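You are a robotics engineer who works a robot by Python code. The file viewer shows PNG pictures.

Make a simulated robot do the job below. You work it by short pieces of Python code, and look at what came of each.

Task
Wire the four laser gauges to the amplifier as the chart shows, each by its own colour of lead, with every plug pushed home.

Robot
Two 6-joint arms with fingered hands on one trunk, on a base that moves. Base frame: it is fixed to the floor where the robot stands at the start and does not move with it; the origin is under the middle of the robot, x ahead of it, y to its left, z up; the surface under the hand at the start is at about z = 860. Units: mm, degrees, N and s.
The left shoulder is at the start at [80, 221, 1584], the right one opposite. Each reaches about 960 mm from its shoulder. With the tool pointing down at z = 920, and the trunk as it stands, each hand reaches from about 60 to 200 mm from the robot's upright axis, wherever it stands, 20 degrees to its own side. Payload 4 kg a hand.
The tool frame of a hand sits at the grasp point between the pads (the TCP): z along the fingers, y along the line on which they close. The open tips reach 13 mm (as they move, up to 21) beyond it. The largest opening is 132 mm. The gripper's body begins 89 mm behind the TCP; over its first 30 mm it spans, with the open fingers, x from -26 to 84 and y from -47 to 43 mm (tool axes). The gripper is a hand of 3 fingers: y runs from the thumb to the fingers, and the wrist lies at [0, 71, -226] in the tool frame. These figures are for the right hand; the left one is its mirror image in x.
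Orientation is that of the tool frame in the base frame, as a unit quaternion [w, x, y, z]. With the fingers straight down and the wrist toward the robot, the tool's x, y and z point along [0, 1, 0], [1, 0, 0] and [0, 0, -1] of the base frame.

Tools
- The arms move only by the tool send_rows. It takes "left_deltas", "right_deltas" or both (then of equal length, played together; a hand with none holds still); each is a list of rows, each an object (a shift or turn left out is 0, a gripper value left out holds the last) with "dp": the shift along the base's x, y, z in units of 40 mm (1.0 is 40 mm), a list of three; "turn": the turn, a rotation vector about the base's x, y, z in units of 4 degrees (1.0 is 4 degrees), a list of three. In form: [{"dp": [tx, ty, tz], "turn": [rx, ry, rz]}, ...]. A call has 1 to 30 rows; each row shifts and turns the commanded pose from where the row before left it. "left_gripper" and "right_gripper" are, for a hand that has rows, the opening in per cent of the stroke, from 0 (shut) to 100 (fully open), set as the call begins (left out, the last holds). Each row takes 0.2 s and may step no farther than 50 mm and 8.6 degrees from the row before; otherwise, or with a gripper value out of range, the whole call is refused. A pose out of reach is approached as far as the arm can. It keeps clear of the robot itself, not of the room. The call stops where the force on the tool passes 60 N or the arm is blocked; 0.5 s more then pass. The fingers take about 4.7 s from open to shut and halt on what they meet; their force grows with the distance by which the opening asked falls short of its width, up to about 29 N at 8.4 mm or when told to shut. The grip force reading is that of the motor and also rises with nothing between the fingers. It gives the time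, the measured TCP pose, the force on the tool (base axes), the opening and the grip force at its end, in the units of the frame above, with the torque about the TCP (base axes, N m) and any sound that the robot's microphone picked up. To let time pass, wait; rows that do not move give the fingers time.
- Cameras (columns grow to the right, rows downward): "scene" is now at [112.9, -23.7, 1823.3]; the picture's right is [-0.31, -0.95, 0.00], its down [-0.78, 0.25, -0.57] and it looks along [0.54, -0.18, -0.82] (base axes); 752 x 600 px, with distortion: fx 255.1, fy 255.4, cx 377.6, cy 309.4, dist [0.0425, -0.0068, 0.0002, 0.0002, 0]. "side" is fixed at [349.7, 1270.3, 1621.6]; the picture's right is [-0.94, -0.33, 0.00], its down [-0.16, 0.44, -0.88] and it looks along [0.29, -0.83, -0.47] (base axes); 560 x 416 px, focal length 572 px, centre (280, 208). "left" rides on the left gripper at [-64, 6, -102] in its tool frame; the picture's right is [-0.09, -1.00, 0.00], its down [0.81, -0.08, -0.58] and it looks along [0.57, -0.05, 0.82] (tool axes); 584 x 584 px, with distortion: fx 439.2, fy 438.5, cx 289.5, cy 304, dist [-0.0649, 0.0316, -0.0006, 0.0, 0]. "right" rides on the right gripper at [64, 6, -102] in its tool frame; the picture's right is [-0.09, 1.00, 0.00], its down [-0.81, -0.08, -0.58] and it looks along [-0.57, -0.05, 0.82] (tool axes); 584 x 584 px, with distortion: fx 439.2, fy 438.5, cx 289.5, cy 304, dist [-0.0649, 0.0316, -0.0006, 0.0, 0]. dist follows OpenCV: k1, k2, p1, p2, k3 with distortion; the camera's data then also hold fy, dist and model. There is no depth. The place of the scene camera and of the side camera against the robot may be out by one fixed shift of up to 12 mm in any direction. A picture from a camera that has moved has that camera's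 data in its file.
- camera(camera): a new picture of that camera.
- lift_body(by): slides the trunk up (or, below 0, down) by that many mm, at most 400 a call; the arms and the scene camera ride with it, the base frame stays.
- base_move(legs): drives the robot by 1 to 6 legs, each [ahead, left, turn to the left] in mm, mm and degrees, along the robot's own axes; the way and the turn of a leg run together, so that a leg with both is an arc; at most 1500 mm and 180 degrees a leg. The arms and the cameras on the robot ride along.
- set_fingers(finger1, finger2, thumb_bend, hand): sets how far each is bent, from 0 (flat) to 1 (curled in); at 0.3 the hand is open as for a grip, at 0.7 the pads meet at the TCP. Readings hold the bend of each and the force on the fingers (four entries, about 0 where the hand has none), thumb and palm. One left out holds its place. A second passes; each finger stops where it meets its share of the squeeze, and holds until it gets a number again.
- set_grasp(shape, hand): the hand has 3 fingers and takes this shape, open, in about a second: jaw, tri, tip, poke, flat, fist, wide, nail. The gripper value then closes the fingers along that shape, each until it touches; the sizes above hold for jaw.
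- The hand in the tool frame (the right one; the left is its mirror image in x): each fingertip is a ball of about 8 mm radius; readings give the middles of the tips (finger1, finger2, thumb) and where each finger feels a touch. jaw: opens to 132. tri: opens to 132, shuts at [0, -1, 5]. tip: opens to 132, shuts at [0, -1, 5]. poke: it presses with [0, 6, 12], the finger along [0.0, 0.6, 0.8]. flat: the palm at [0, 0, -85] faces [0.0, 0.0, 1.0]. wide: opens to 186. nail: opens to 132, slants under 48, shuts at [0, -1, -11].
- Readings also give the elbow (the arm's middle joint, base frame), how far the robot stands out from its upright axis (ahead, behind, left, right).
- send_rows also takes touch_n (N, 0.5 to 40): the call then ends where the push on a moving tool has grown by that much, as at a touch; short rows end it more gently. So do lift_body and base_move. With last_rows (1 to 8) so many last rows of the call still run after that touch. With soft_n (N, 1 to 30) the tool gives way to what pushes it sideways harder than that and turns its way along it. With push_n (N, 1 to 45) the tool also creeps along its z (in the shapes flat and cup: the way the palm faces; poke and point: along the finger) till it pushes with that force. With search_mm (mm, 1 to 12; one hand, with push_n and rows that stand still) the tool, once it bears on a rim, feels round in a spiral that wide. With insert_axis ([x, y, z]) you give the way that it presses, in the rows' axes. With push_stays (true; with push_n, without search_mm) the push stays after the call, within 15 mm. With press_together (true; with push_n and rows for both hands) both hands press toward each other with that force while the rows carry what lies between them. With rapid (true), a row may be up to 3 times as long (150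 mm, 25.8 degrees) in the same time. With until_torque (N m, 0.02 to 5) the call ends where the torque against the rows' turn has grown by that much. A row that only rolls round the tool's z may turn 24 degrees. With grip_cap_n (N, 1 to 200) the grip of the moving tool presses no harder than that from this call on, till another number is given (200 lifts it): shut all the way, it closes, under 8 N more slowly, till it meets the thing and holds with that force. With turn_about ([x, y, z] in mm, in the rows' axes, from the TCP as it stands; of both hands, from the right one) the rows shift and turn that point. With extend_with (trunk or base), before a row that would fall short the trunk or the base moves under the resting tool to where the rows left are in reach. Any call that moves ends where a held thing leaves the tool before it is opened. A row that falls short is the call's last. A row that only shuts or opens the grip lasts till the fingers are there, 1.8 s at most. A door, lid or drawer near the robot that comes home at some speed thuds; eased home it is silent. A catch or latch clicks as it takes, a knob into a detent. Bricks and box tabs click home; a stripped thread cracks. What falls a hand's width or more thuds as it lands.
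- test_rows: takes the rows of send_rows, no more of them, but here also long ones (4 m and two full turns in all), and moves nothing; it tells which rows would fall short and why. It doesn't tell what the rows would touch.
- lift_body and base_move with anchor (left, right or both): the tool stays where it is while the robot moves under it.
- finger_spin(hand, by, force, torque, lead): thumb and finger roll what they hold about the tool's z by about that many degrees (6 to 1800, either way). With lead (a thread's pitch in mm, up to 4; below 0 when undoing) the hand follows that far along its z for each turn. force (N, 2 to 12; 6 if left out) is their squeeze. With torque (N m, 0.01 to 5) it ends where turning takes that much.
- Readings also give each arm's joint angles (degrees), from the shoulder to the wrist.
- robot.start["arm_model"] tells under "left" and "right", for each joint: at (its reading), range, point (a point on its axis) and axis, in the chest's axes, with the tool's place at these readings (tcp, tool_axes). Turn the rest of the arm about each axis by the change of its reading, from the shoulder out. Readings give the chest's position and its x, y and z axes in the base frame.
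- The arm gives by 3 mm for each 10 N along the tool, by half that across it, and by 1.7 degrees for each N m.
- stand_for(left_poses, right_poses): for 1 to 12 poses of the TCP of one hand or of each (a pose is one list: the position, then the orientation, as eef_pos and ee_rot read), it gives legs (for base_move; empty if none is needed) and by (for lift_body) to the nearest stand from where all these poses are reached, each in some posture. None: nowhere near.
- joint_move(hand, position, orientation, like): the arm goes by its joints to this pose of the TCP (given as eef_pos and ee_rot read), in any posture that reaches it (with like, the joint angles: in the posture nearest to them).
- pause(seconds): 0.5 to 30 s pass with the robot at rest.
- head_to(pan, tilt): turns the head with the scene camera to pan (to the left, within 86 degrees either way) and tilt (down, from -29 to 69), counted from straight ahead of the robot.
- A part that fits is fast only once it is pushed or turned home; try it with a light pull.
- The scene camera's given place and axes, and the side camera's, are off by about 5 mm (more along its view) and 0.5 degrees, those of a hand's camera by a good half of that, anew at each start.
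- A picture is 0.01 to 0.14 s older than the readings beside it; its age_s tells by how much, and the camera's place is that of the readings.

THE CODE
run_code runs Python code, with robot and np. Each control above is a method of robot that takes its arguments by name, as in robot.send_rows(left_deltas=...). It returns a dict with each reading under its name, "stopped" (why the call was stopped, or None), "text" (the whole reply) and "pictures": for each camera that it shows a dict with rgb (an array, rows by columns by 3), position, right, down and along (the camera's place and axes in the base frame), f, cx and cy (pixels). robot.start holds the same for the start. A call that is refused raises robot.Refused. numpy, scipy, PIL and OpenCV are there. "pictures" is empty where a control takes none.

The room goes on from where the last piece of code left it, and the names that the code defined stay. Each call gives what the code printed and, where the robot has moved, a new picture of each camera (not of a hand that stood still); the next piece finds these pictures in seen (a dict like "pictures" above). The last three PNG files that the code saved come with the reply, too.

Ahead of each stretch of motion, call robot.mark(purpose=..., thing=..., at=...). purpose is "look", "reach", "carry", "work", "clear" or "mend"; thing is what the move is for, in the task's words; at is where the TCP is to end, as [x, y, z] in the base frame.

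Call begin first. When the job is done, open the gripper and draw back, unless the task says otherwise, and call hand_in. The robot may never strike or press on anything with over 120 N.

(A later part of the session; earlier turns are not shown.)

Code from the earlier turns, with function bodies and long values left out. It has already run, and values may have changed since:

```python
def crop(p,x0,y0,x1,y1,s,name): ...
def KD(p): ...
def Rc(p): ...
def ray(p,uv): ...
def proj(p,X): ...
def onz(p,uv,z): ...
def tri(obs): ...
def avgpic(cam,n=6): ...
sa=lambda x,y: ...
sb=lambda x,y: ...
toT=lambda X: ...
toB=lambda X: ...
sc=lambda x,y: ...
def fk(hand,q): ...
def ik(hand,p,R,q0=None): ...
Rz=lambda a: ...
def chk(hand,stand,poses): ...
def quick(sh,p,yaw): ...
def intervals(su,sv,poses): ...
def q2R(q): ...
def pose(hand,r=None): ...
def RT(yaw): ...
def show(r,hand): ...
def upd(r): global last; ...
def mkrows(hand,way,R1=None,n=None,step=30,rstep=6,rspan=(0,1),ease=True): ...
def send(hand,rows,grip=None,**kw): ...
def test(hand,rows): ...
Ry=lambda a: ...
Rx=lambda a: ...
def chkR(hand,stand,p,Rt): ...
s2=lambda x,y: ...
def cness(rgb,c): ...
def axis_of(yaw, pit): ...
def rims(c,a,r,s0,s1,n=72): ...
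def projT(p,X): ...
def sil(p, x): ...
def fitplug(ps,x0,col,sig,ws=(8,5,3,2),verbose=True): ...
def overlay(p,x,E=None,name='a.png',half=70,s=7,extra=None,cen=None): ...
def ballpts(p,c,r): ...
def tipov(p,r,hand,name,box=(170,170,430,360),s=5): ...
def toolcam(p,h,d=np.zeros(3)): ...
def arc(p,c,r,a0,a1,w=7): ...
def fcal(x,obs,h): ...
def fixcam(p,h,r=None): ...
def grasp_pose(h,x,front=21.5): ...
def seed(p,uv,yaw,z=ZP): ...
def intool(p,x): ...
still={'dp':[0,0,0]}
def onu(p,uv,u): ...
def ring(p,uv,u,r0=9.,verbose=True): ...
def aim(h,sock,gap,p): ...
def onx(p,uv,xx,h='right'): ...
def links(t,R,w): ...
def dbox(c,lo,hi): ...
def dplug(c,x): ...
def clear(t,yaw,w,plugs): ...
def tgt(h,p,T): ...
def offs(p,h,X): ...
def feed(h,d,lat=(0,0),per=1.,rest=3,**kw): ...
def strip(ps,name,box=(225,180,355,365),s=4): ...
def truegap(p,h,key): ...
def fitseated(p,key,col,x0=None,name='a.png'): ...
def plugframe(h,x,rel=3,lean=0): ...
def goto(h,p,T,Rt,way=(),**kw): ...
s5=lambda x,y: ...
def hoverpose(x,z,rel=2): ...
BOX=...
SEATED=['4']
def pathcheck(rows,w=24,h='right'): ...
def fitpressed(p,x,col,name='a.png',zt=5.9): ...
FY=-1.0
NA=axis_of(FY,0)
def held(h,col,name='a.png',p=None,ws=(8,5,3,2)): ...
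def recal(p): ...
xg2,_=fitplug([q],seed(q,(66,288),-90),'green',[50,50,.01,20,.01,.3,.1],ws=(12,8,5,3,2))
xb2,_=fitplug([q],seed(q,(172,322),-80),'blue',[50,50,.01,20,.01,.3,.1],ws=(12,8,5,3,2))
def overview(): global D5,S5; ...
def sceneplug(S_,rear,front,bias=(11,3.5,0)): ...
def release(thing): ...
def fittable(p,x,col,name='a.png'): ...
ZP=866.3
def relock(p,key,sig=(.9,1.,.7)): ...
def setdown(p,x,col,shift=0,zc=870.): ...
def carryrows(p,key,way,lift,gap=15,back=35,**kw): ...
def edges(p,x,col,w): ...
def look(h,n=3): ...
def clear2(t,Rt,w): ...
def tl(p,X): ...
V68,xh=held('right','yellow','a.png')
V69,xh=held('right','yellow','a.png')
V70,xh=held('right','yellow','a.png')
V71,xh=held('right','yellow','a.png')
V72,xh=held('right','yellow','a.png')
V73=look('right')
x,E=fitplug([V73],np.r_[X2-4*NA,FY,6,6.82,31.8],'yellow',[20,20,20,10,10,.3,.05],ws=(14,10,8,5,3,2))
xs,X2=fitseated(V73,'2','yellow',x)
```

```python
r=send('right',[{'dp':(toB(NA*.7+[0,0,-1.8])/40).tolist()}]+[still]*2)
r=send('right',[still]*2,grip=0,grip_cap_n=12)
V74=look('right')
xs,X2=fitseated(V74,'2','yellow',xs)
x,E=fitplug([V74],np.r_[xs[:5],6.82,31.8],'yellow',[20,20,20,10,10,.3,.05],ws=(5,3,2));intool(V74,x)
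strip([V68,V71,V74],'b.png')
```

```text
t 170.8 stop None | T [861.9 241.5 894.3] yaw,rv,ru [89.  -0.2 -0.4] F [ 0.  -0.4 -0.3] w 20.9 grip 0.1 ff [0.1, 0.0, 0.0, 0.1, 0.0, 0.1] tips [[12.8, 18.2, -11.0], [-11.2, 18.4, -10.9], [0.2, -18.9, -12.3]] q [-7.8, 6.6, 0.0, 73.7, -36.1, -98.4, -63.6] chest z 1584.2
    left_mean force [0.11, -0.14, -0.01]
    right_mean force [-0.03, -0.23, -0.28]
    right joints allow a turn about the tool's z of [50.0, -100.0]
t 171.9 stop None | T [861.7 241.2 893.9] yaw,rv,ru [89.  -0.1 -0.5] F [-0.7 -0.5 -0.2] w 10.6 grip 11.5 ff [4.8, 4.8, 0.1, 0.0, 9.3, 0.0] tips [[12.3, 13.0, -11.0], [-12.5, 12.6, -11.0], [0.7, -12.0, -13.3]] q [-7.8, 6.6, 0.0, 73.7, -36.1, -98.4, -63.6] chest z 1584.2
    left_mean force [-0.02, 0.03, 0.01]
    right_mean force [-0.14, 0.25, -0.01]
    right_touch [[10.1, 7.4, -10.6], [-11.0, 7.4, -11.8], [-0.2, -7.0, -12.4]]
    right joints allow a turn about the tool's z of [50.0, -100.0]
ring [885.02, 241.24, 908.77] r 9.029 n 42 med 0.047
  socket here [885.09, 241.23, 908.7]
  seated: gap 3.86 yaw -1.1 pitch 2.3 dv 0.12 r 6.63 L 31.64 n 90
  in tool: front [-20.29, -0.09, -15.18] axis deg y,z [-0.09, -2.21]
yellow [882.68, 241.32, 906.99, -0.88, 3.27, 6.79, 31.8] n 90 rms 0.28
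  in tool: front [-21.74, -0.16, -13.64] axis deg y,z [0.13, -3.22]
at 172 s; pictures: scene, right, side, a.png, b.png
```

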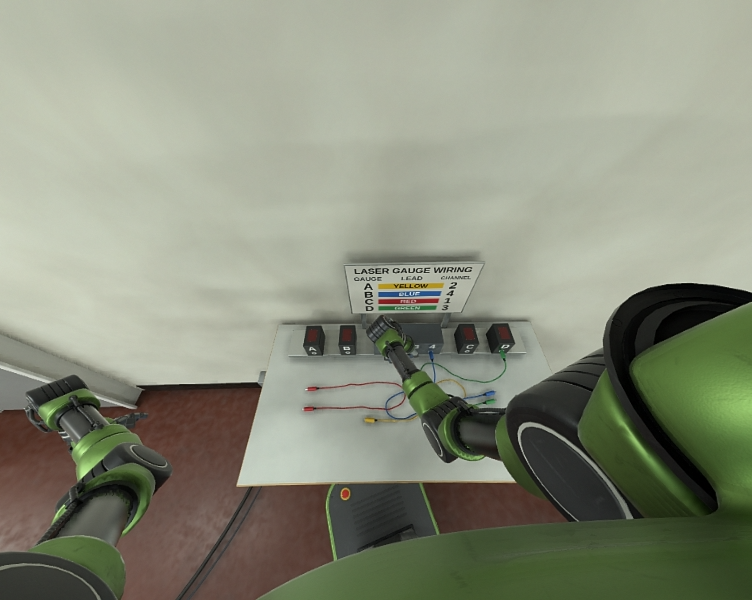

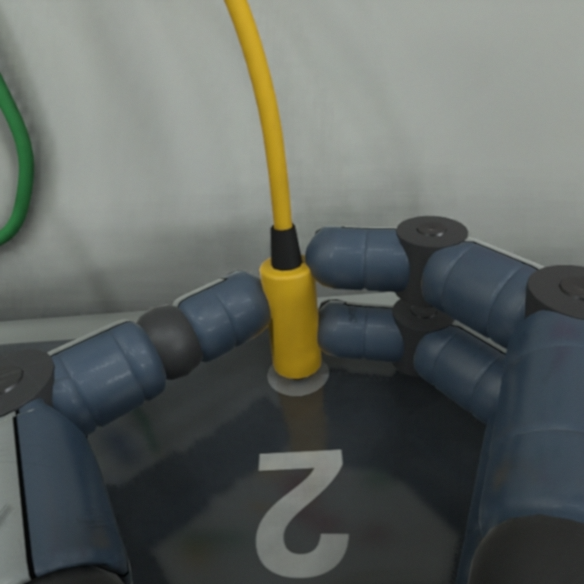

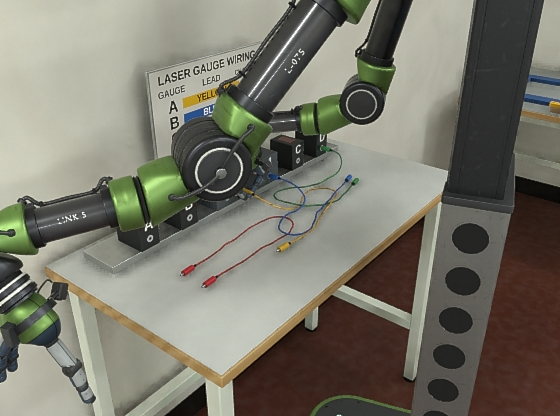

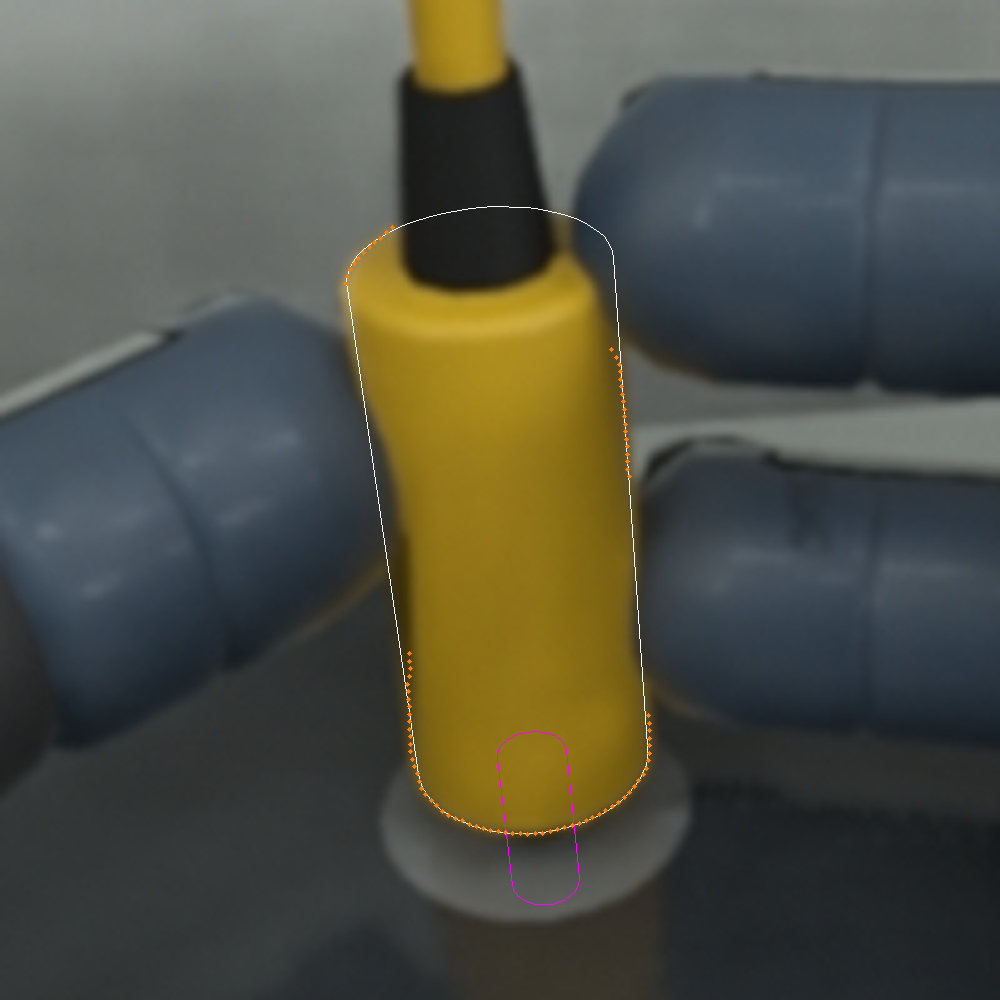

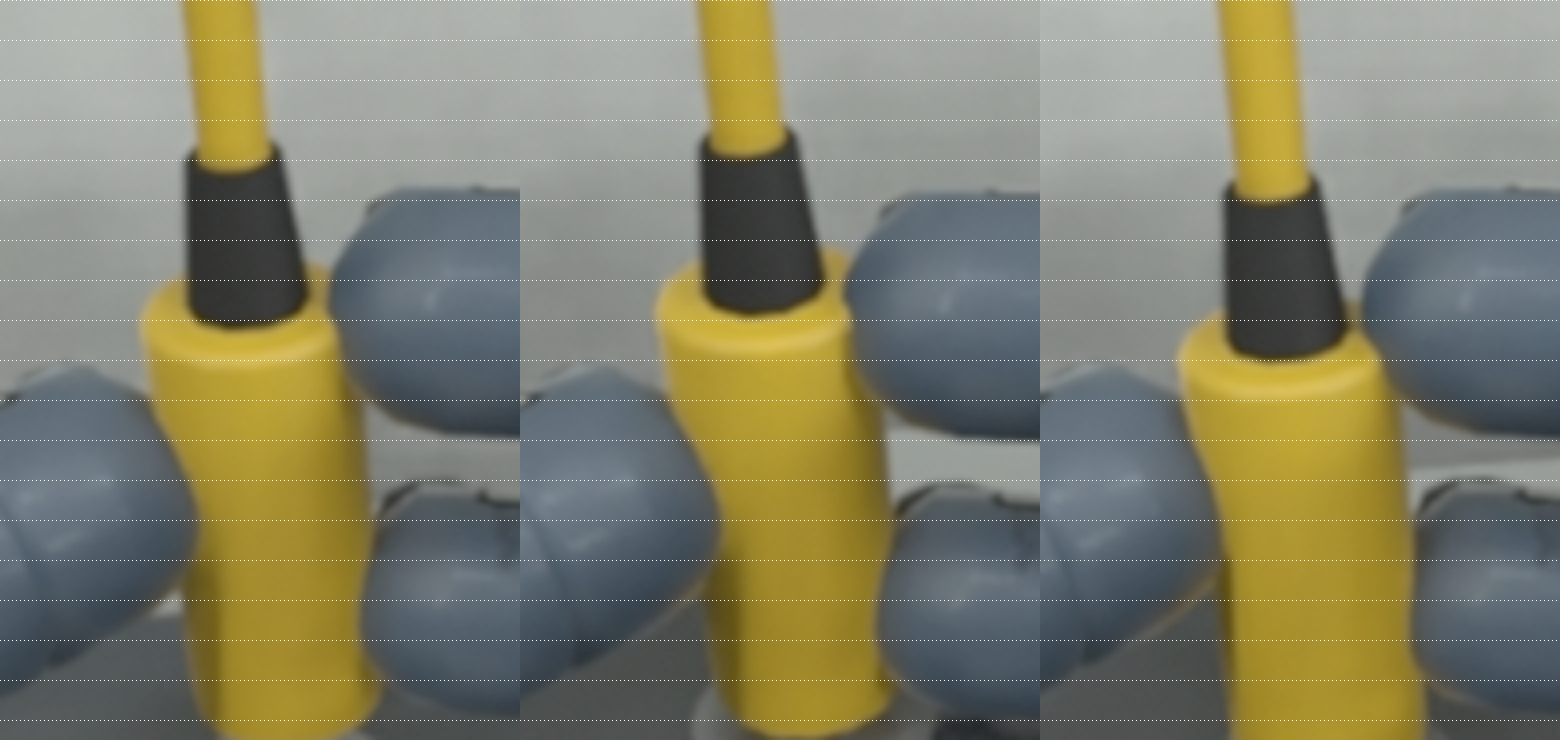

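```python
robot.mark(purpose='work',thing='yellow plug into channel 2',at=(pose('right')[0]+toB(4*NA)).tolist())
r=feed('right',8,lat=(.3,.7),per=1.6,rest=2,grip_cap_n=15)
V75=look('right');xs,X2=fitseated(V75,'2','yellow',xs)
strip([V71,V74,V75],'b.png')
```

```text
t 173.5 stop None | T [865.5 241.  892.9] yaw,rv,ru [89.   0.  -0.5] F [-9.   0.3 -1.3] w 10.5 grip 14.8 ff [6.9, 6.8, 0.1, 0.0, 12.3, 0.0] tips [[12.4, 13.4, -11.7], [-12.5, 12.6, -11.0], [0.7, -12.0, -13.3]] q [-7.4, 7.4, 0.0, 72.6, -36.2, -98.1, -63.9] chest z 1583.9
    left_mean force [-0.05, -0.68, 0.01]
    right_mean force [-8.85, 4.08, 0.0]
    right_touch [[10.6, 7.0, -11.4], [-11.6, 7.4, -11.6], [0.1, -6.5, -12.0]]
    right joints allow a turn about the tool's z of [50.0, -100.0]
    heard snap
  mean F (bench) [-9.68, 1.15, 0.0]
ring [885.02, 241.54, 907.96] r 9.027 n 37 med 0.044
  socket here [884.77, 241.56, 908.24]
  seated: gap 0.81 yaw -0.7 pitch -0.8 dv 0.02 r 6.56 L 31.64 n 87
  in tool: front [-18.83, 0.08, -15.5] axis deg y,z [0.32, 0.66]
at 173 s; pictures: scene, right, side, a.png, b.png
```

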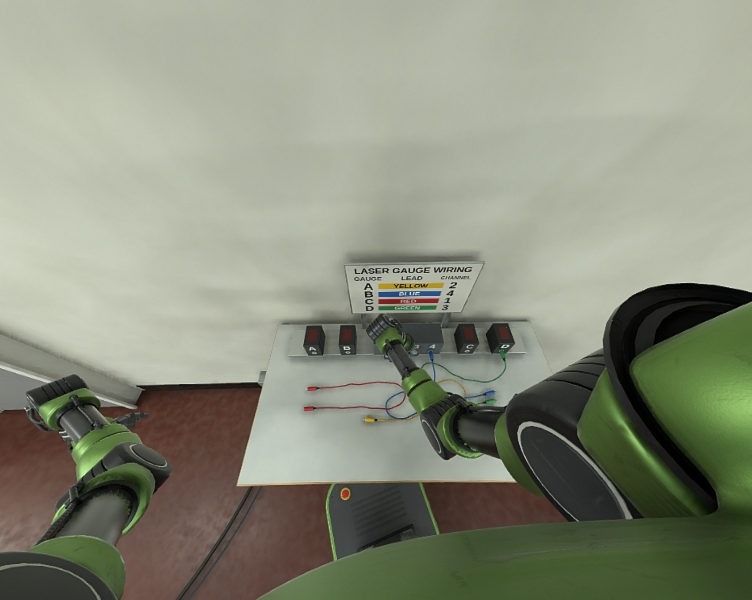

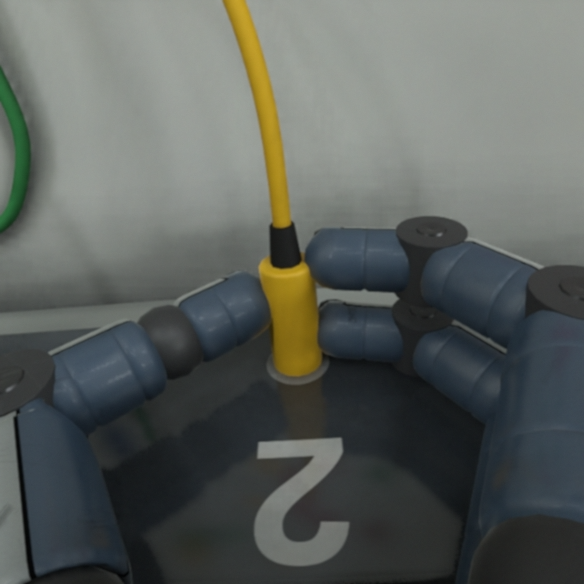

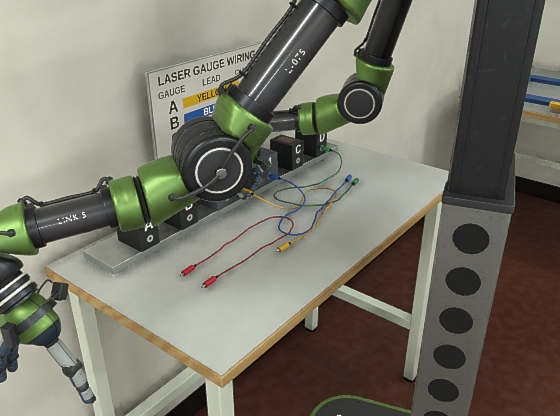

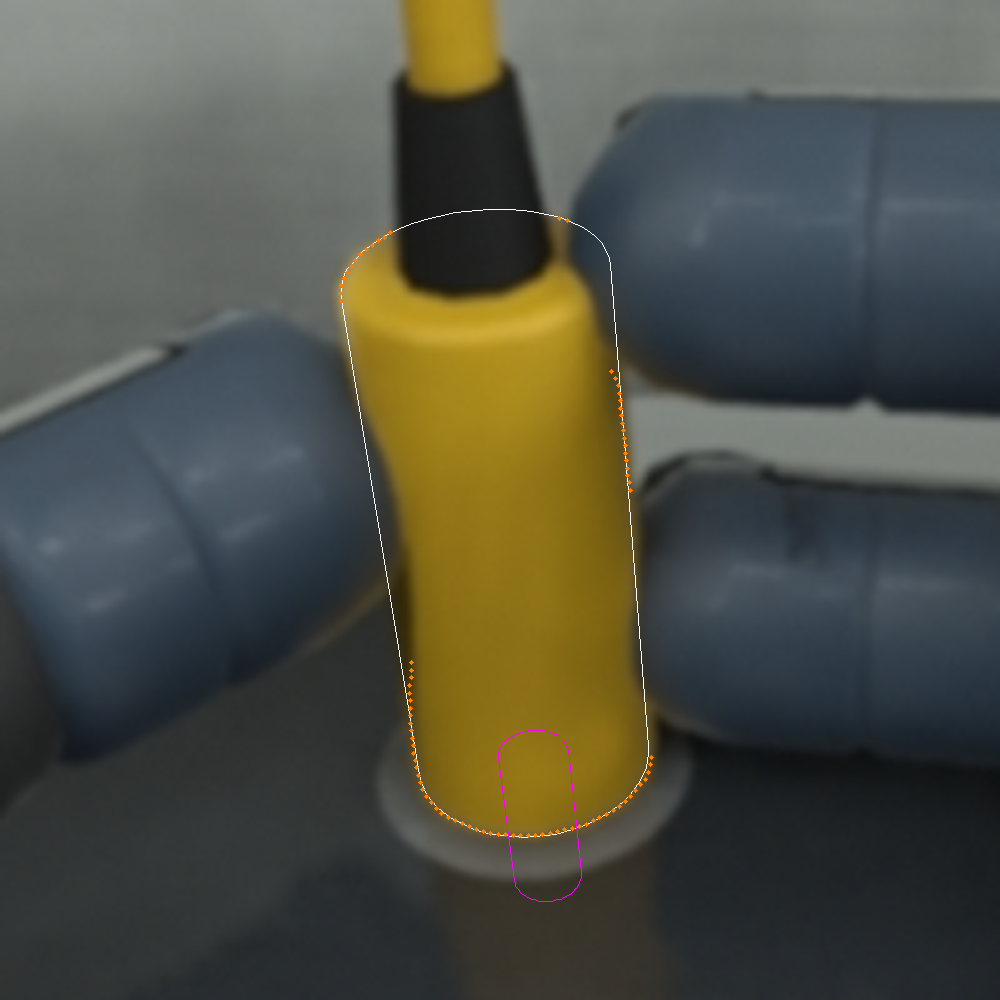

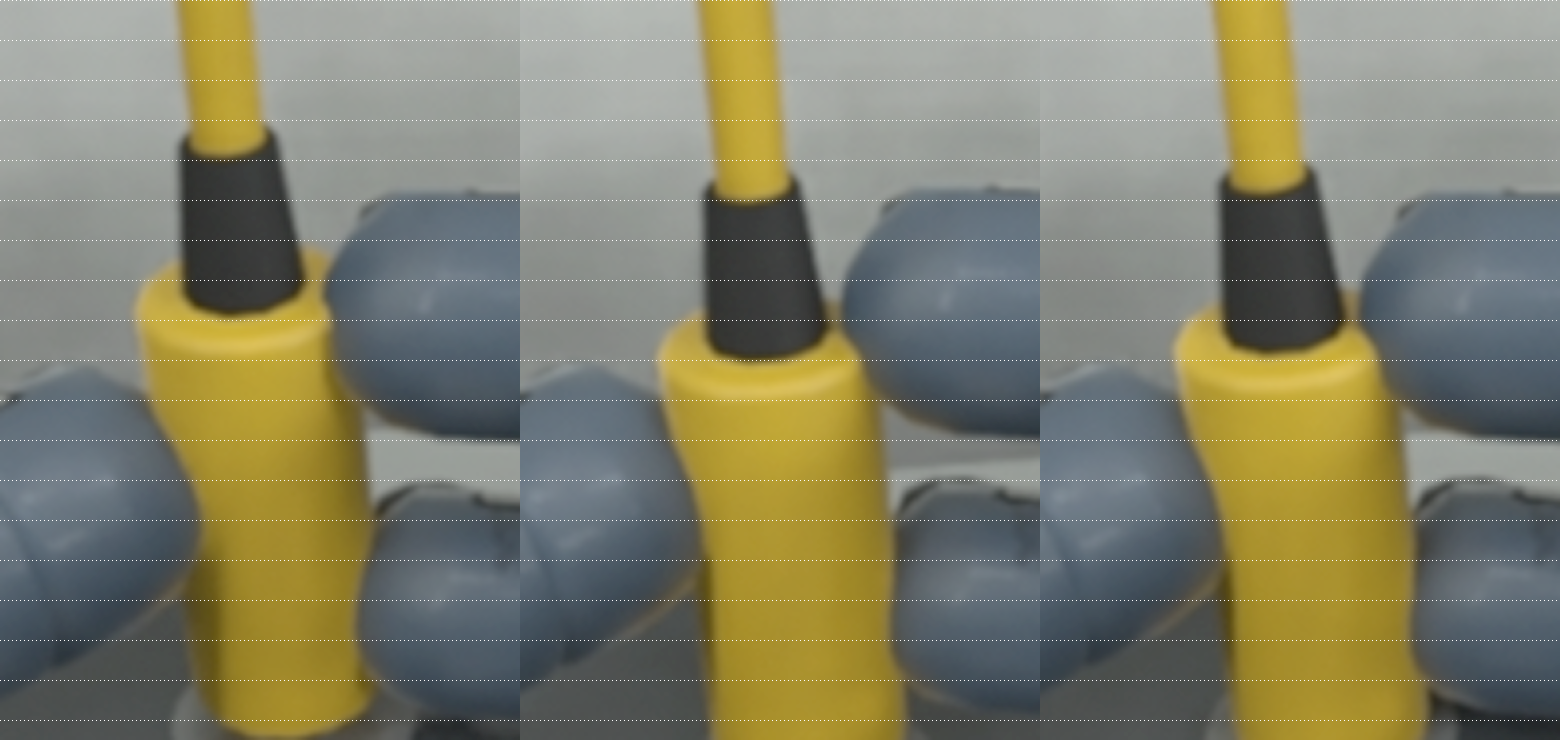

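```python
r=feed('right',-7,lat=(-.3,-.4),per=2.4,rest=2)
V76=look('right');xs,X2=fitseated(V76,'2','yellow',xs)
```

```text
t 174.5 stop None | T [864.6 242.8 895. ] yaw,rv,ru [88.9 -0.2 -0.3] F [ 3.3 -1.2 -0.4] w 10.0 grip 15.3 ff [6.0, 5.8, 0.0, 0.1, 13.5, 0.0] tips [[12.4, 13.4, -11.7], [-12.1, 12.3, -10.6], [0.7, -12.0, -13.3]] q [-7.8, 6.9, 0.0, 73.5, -36.1, -98.4, -63.6] chest z 1583.7
    left_mean force [-0.18, 0.09, -0.2]
    right_mean force [2.47, -2.21, 0.48]
    right_touch [[9.9, 6.6, -12.3], [-11.8, 7.1, -11.8], [-0.8, -6.5, -12.5]]
    right joints allow a turn about the tool's z of [50.0, -100.0]
  mean F (bench) [3.03, -1.34, 0.48]
ring [885.02, 241.64, 908.72] r 9.03 n 41 med 0.048
  socket here [885.08, 241.64, 908.66]
  seated: gap 0.31 yaw -2.2 pitch 0.2 dv 0.26 r 6.57 L 31.64 n 85
  in tool: front [-20.55, -0.54, -14.61] axis deg y,z [-1.02, -0.06]
at 175 s; pictures: scene, side, a.png
```

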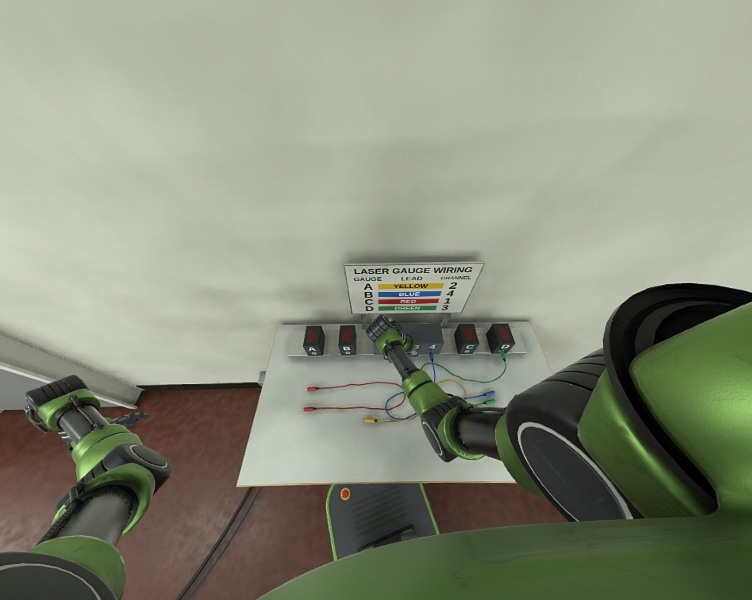

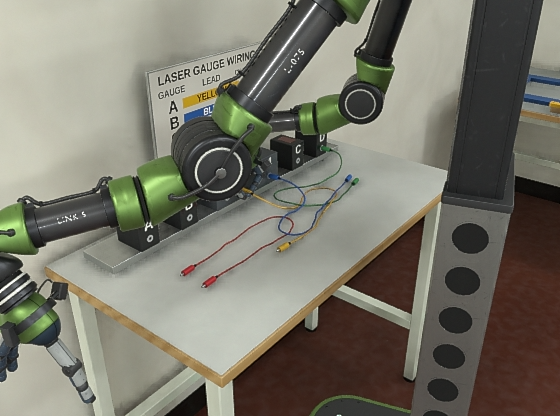

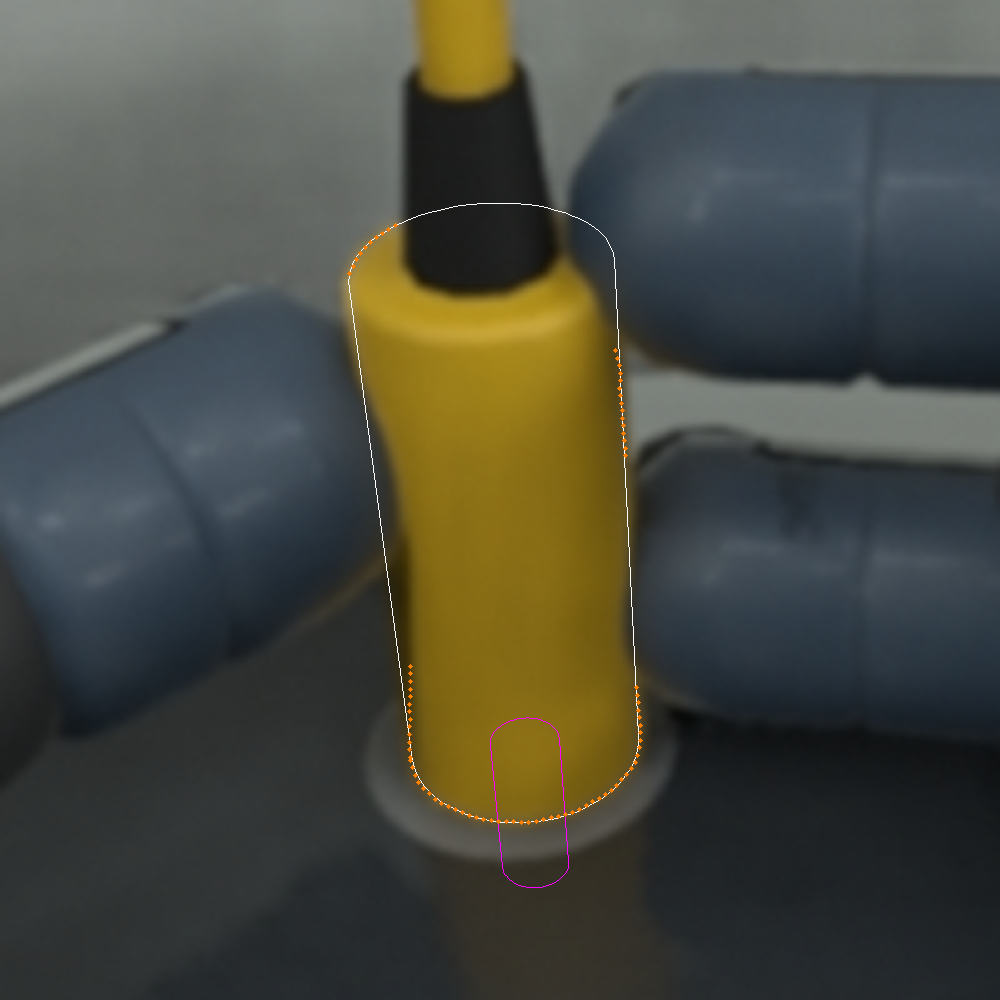

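```python
SEATED.append('2')
V77=release('yellow plug');xs,X2=fitseated(V77,'2','yellow',xs,name='c.png')
overview()
print(BOX)
```

```text
t 176.7 stop None | T [864.6 243.2 895.1] yaw,rv,ru [89.  -0.1 -0.3] F [ 0.8 -0.2 -0.1] w 21.9 grip 0.0 ff [0.1, 0.0, 0.1, 0.0, 0.1, 0.0] tips [[12.1, 18.9, -10.6], [-11.7, 19.6, -10.0], [0.2, -19.6, -12.7]] q [-7.8, 7.0, 0.0, 73.3, -36.2, -98.4, -63.6] chest z 1584.1
    left_mean force [-0.2, -0.12, 0.33]
    right_mean force [0.74, -0.69, -0.04]
    right joints allow a turn about the tool's z of [50.0, -100.0]
ring [885.02, 241.62, 908.89] r 8.993 n 44 med 0.047
  socket here [885.26, 241.59, 908.63]
  seated: gap 0.77 yaw -2.6 pitch -2.0 dv 0.16 r 6.73 L 31.64 n 192
  in tool: front [-20.35, -1.14, -14.5] axis deg y,z [-1.49, 2.0]
[((888, -250, 800), (990, 690, 880)), ((882.3, 81, 880), (970, 341, 970)), ((1000, -5, 880), (1020, 430, 1260)), ((1045, -2000, 0), (1200, 2000, 2000)), ((np.float64(885.0), np.float64(539.0), 880), (970, np.float64(603.0), 962)), ((np.float64(884.2199999999999), np.float64(409.0), 880), (970, np.float64(473.0), 962)), ((np.float64(881.4599999999999), np.float64(-51.0), 880), (970, np.float64(13.0), 962)), ((np.float64(880.68), np.float64(-181.0), 880), (970, np.float64(-117.0), 962))]
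at 177 s; pictures: scene, right, side, c.png, a.png, b.png
```

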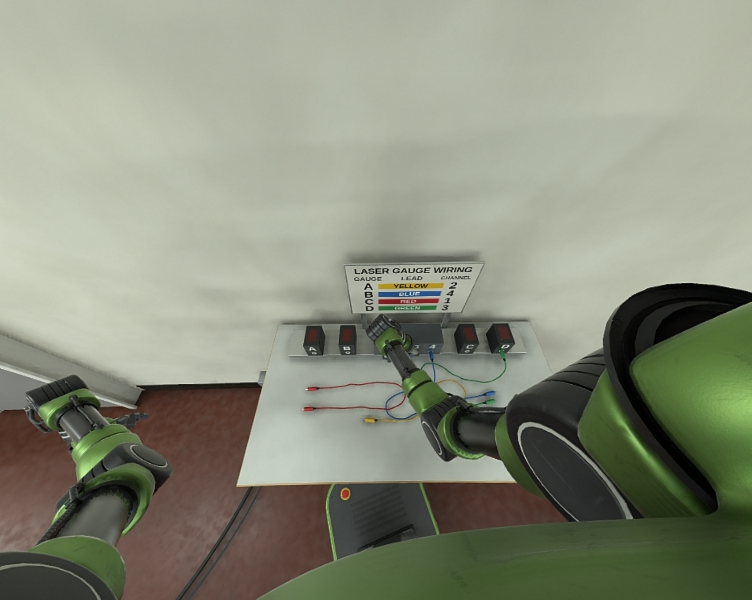

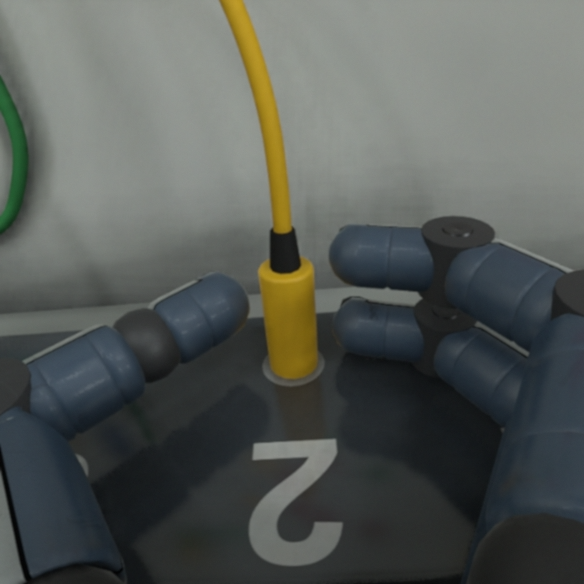

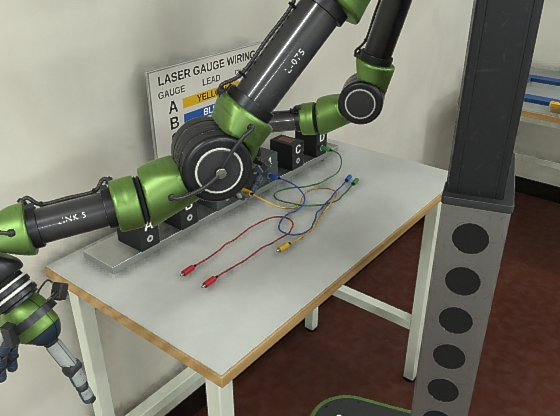

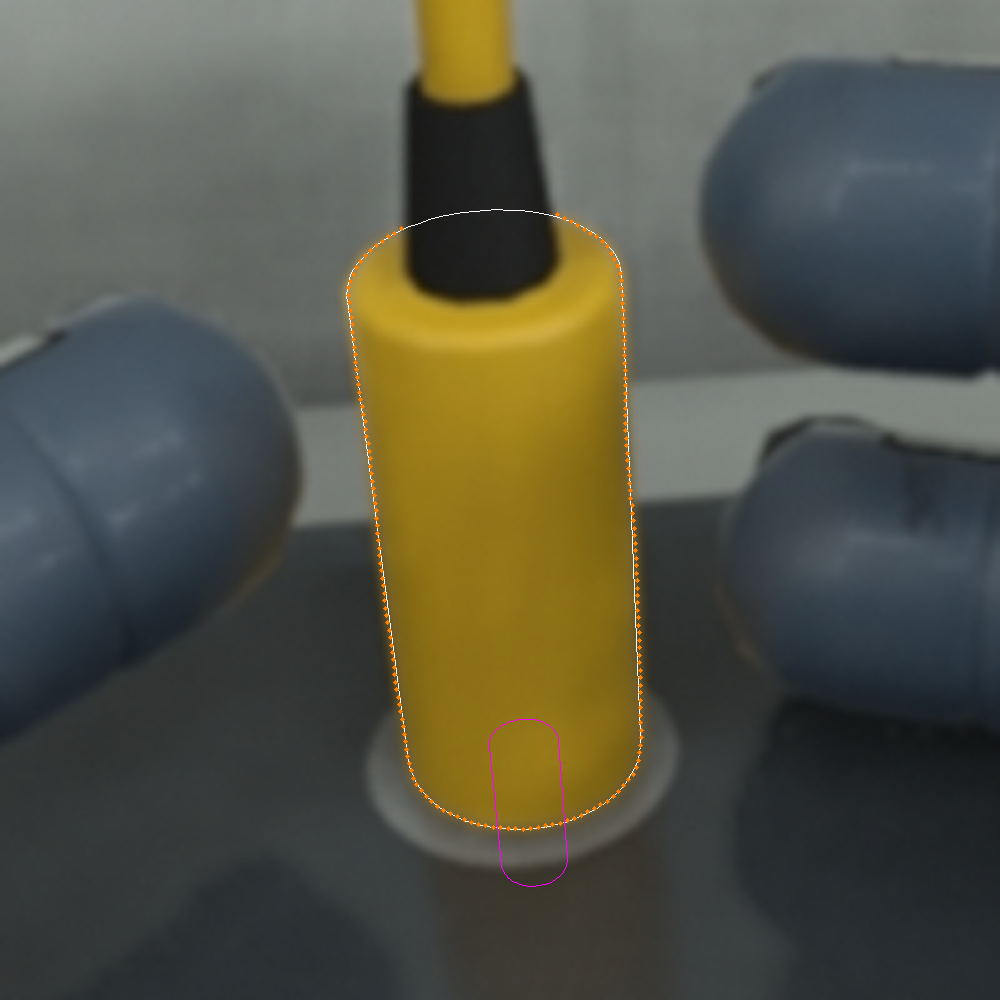

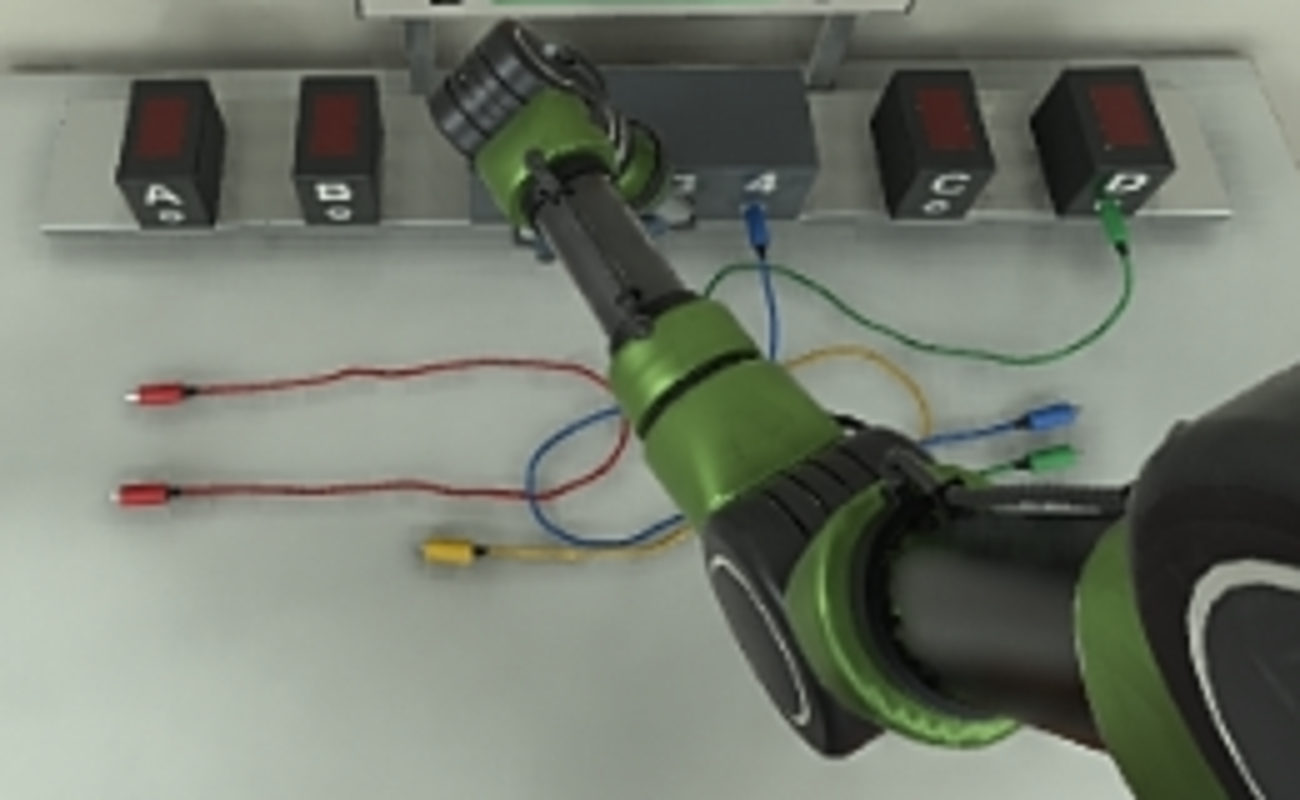

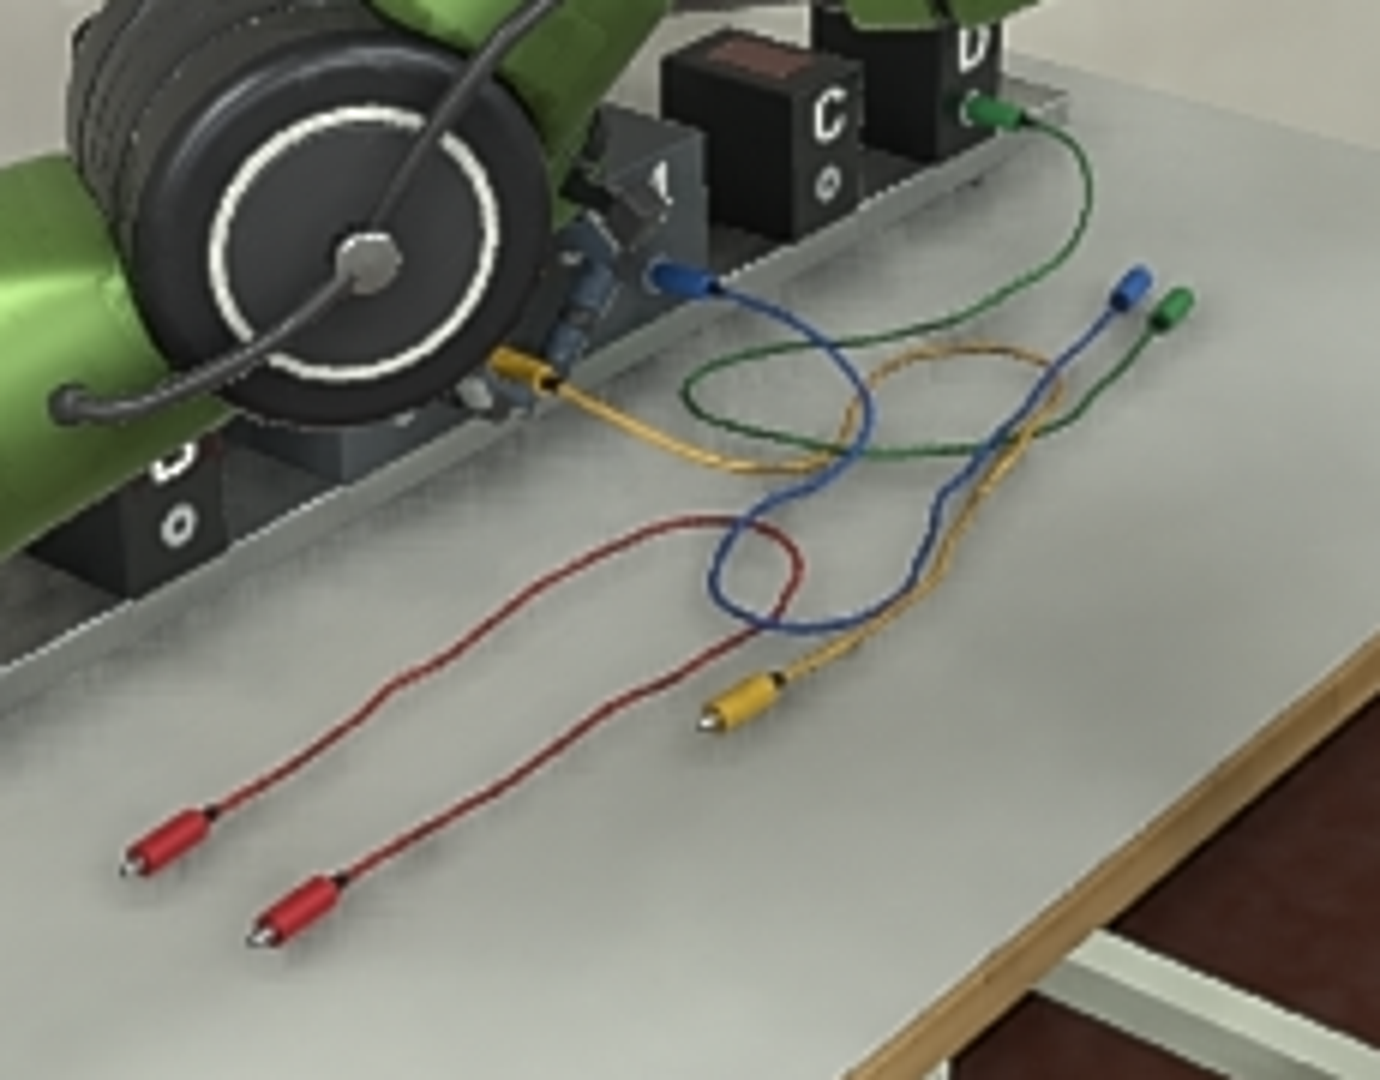

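```python
links_jaw=links
def links(t,R,w):
    h=w/2+8
    for x_,sg,rad,z0 in [(12,1,8,-11),(-12,1,8,-11),(0,-1,8.7,-12.3)]:
        pts=np.array([[x_,sg*h,z0],[x_,sg*(h+19),z0-11],[x_,sg*(h+37),-54],[x_,sg*28,-92]])
        yield [(t+R@(pts[i]*(1-s_)+pts[i+1]*s_),rad+min(3,2*(i+s_))) for i in range(3) for s_ in np.linspace(0,1,10)]
sb=sceneplug(S5,(1030,420),(1075,412));sg=sceneplug(S5,(1030,462),(1075,455))
print(xb2,xg2)
g,yaw=hoverpose(xb2,884,rel=6)
p0=pose('right')[0]
rows=mkrows('right',[p0+toB([-16,0,36]),toB([790,120,938]),toB([742,-55,915]),toB(g)],RT(yaw),rspan=(.15,.9),step=42,rstep=8)
print(len(rows),g,yaw);pathcheck(rows,22);test('right',rows)
```

```text
[ 737.7 -103.4  867.   -80.8    0.     7.    32. ]
[707.1 -95.  867.  -82.    0.    7.   32. ]
[738.1 -98.  867.  -79.5  -0.    6.7  31.7] [706.1 -77.6 867.  -90.5   0.    6.8  31.7]
19 [734.3 -77.6 884. ] 16.542708987256574
clear boxes [-5 -1  5 15 23 29 36 42 47 50 53 64 61 65 69 74 78 81 82] 
 plugs [  1   4  13  17  22  35  51  45  44  47  64  82 102 124 106  94  86  82  81]
every row is in reach
right fingertips at the last pose, as now bent (base frame): [[691.0, -289.0, 895.0], [690.0, -313.0, 894.0], [651.0, -300.0, 896.0]]
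at 177 s; pictures: scene, side
```

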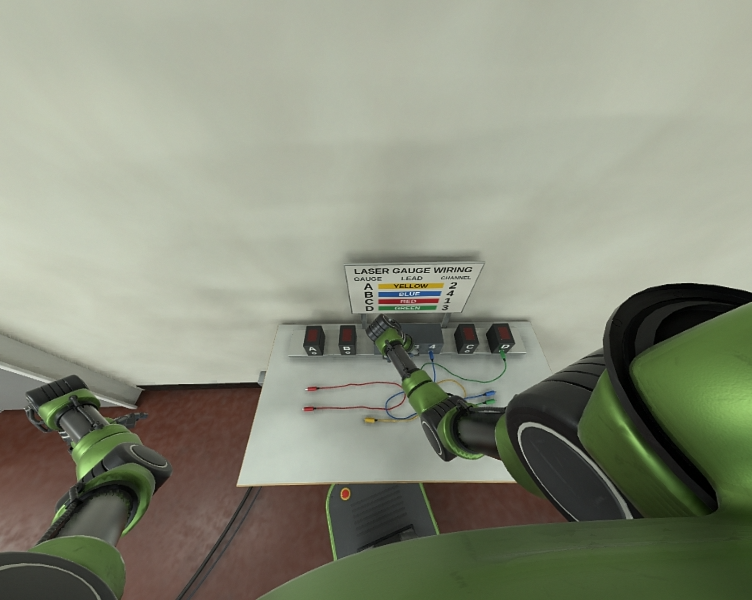

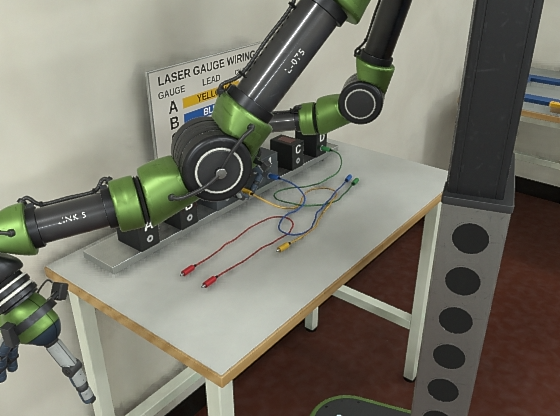

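```python
g,yaw=hoverpose(xb2,880,rel=3);g[0]-=4
rows=mkrows('right',[p0+toB([-16,0,36]),toB([790,120,938]),toB([738,-55,912]),toB(g)],RT(yaw),rspan=(.15,.9),step=42,rstep=8)
robot.mark(purpose='reach',thing='blue plug',at=toB(hoverpose(xb2,858)[0]).tolist())
r=send('right',rows+[still],grip=24)
V78=look('right')
xb2[2]=xg2[2]=ZP
xb2=fittable(V78,xb2,'blue','a.png')
xg2=fittable(V78,np.r_[xb2[:3]+(sg-sb)[:3],-82,0,6.8,31.7],'green','b.png')
```

```text
t 181.6 stop None | T [729.3 -77.9 879.2] yaw,rv,ru [13.5 -0.3 -0.2] F [0.4 0.6 0.5] w 23.5 grip 0.0 ff [0.0, 0.0, 0.1, 0.0, 0.0, 0.0] tips [[12.2, 19.9, -10.7], [-11.8, 18.9, -9.9], [0.0, -20.7, -11.9]] q [50.4, 0.2, 0.0, 78.7, -29.1, -106.0, -48.2] chest z 1583.3
    right joints allow a turn about the tool's z of [30.0, -120.0]
blue [737.7, -92.24, 866.3, -78.36, -0.0, 6.93, 31.99] n 174 rms 0.21
  in tool: front [-16.15, 5.12, 12.37] axis deg y,z [-1.93, 0.16]
green [707.77, -84.06, 866.3, -80.01, -0.0, 6.96, 31.93] n 169 rms 0.17
  in tool: front [-1.18, -22.05, 12.23] axis deg y,z [-3.58, 0.16]
at 182 s; pictures: scene, right, side, a.png, b.png
```

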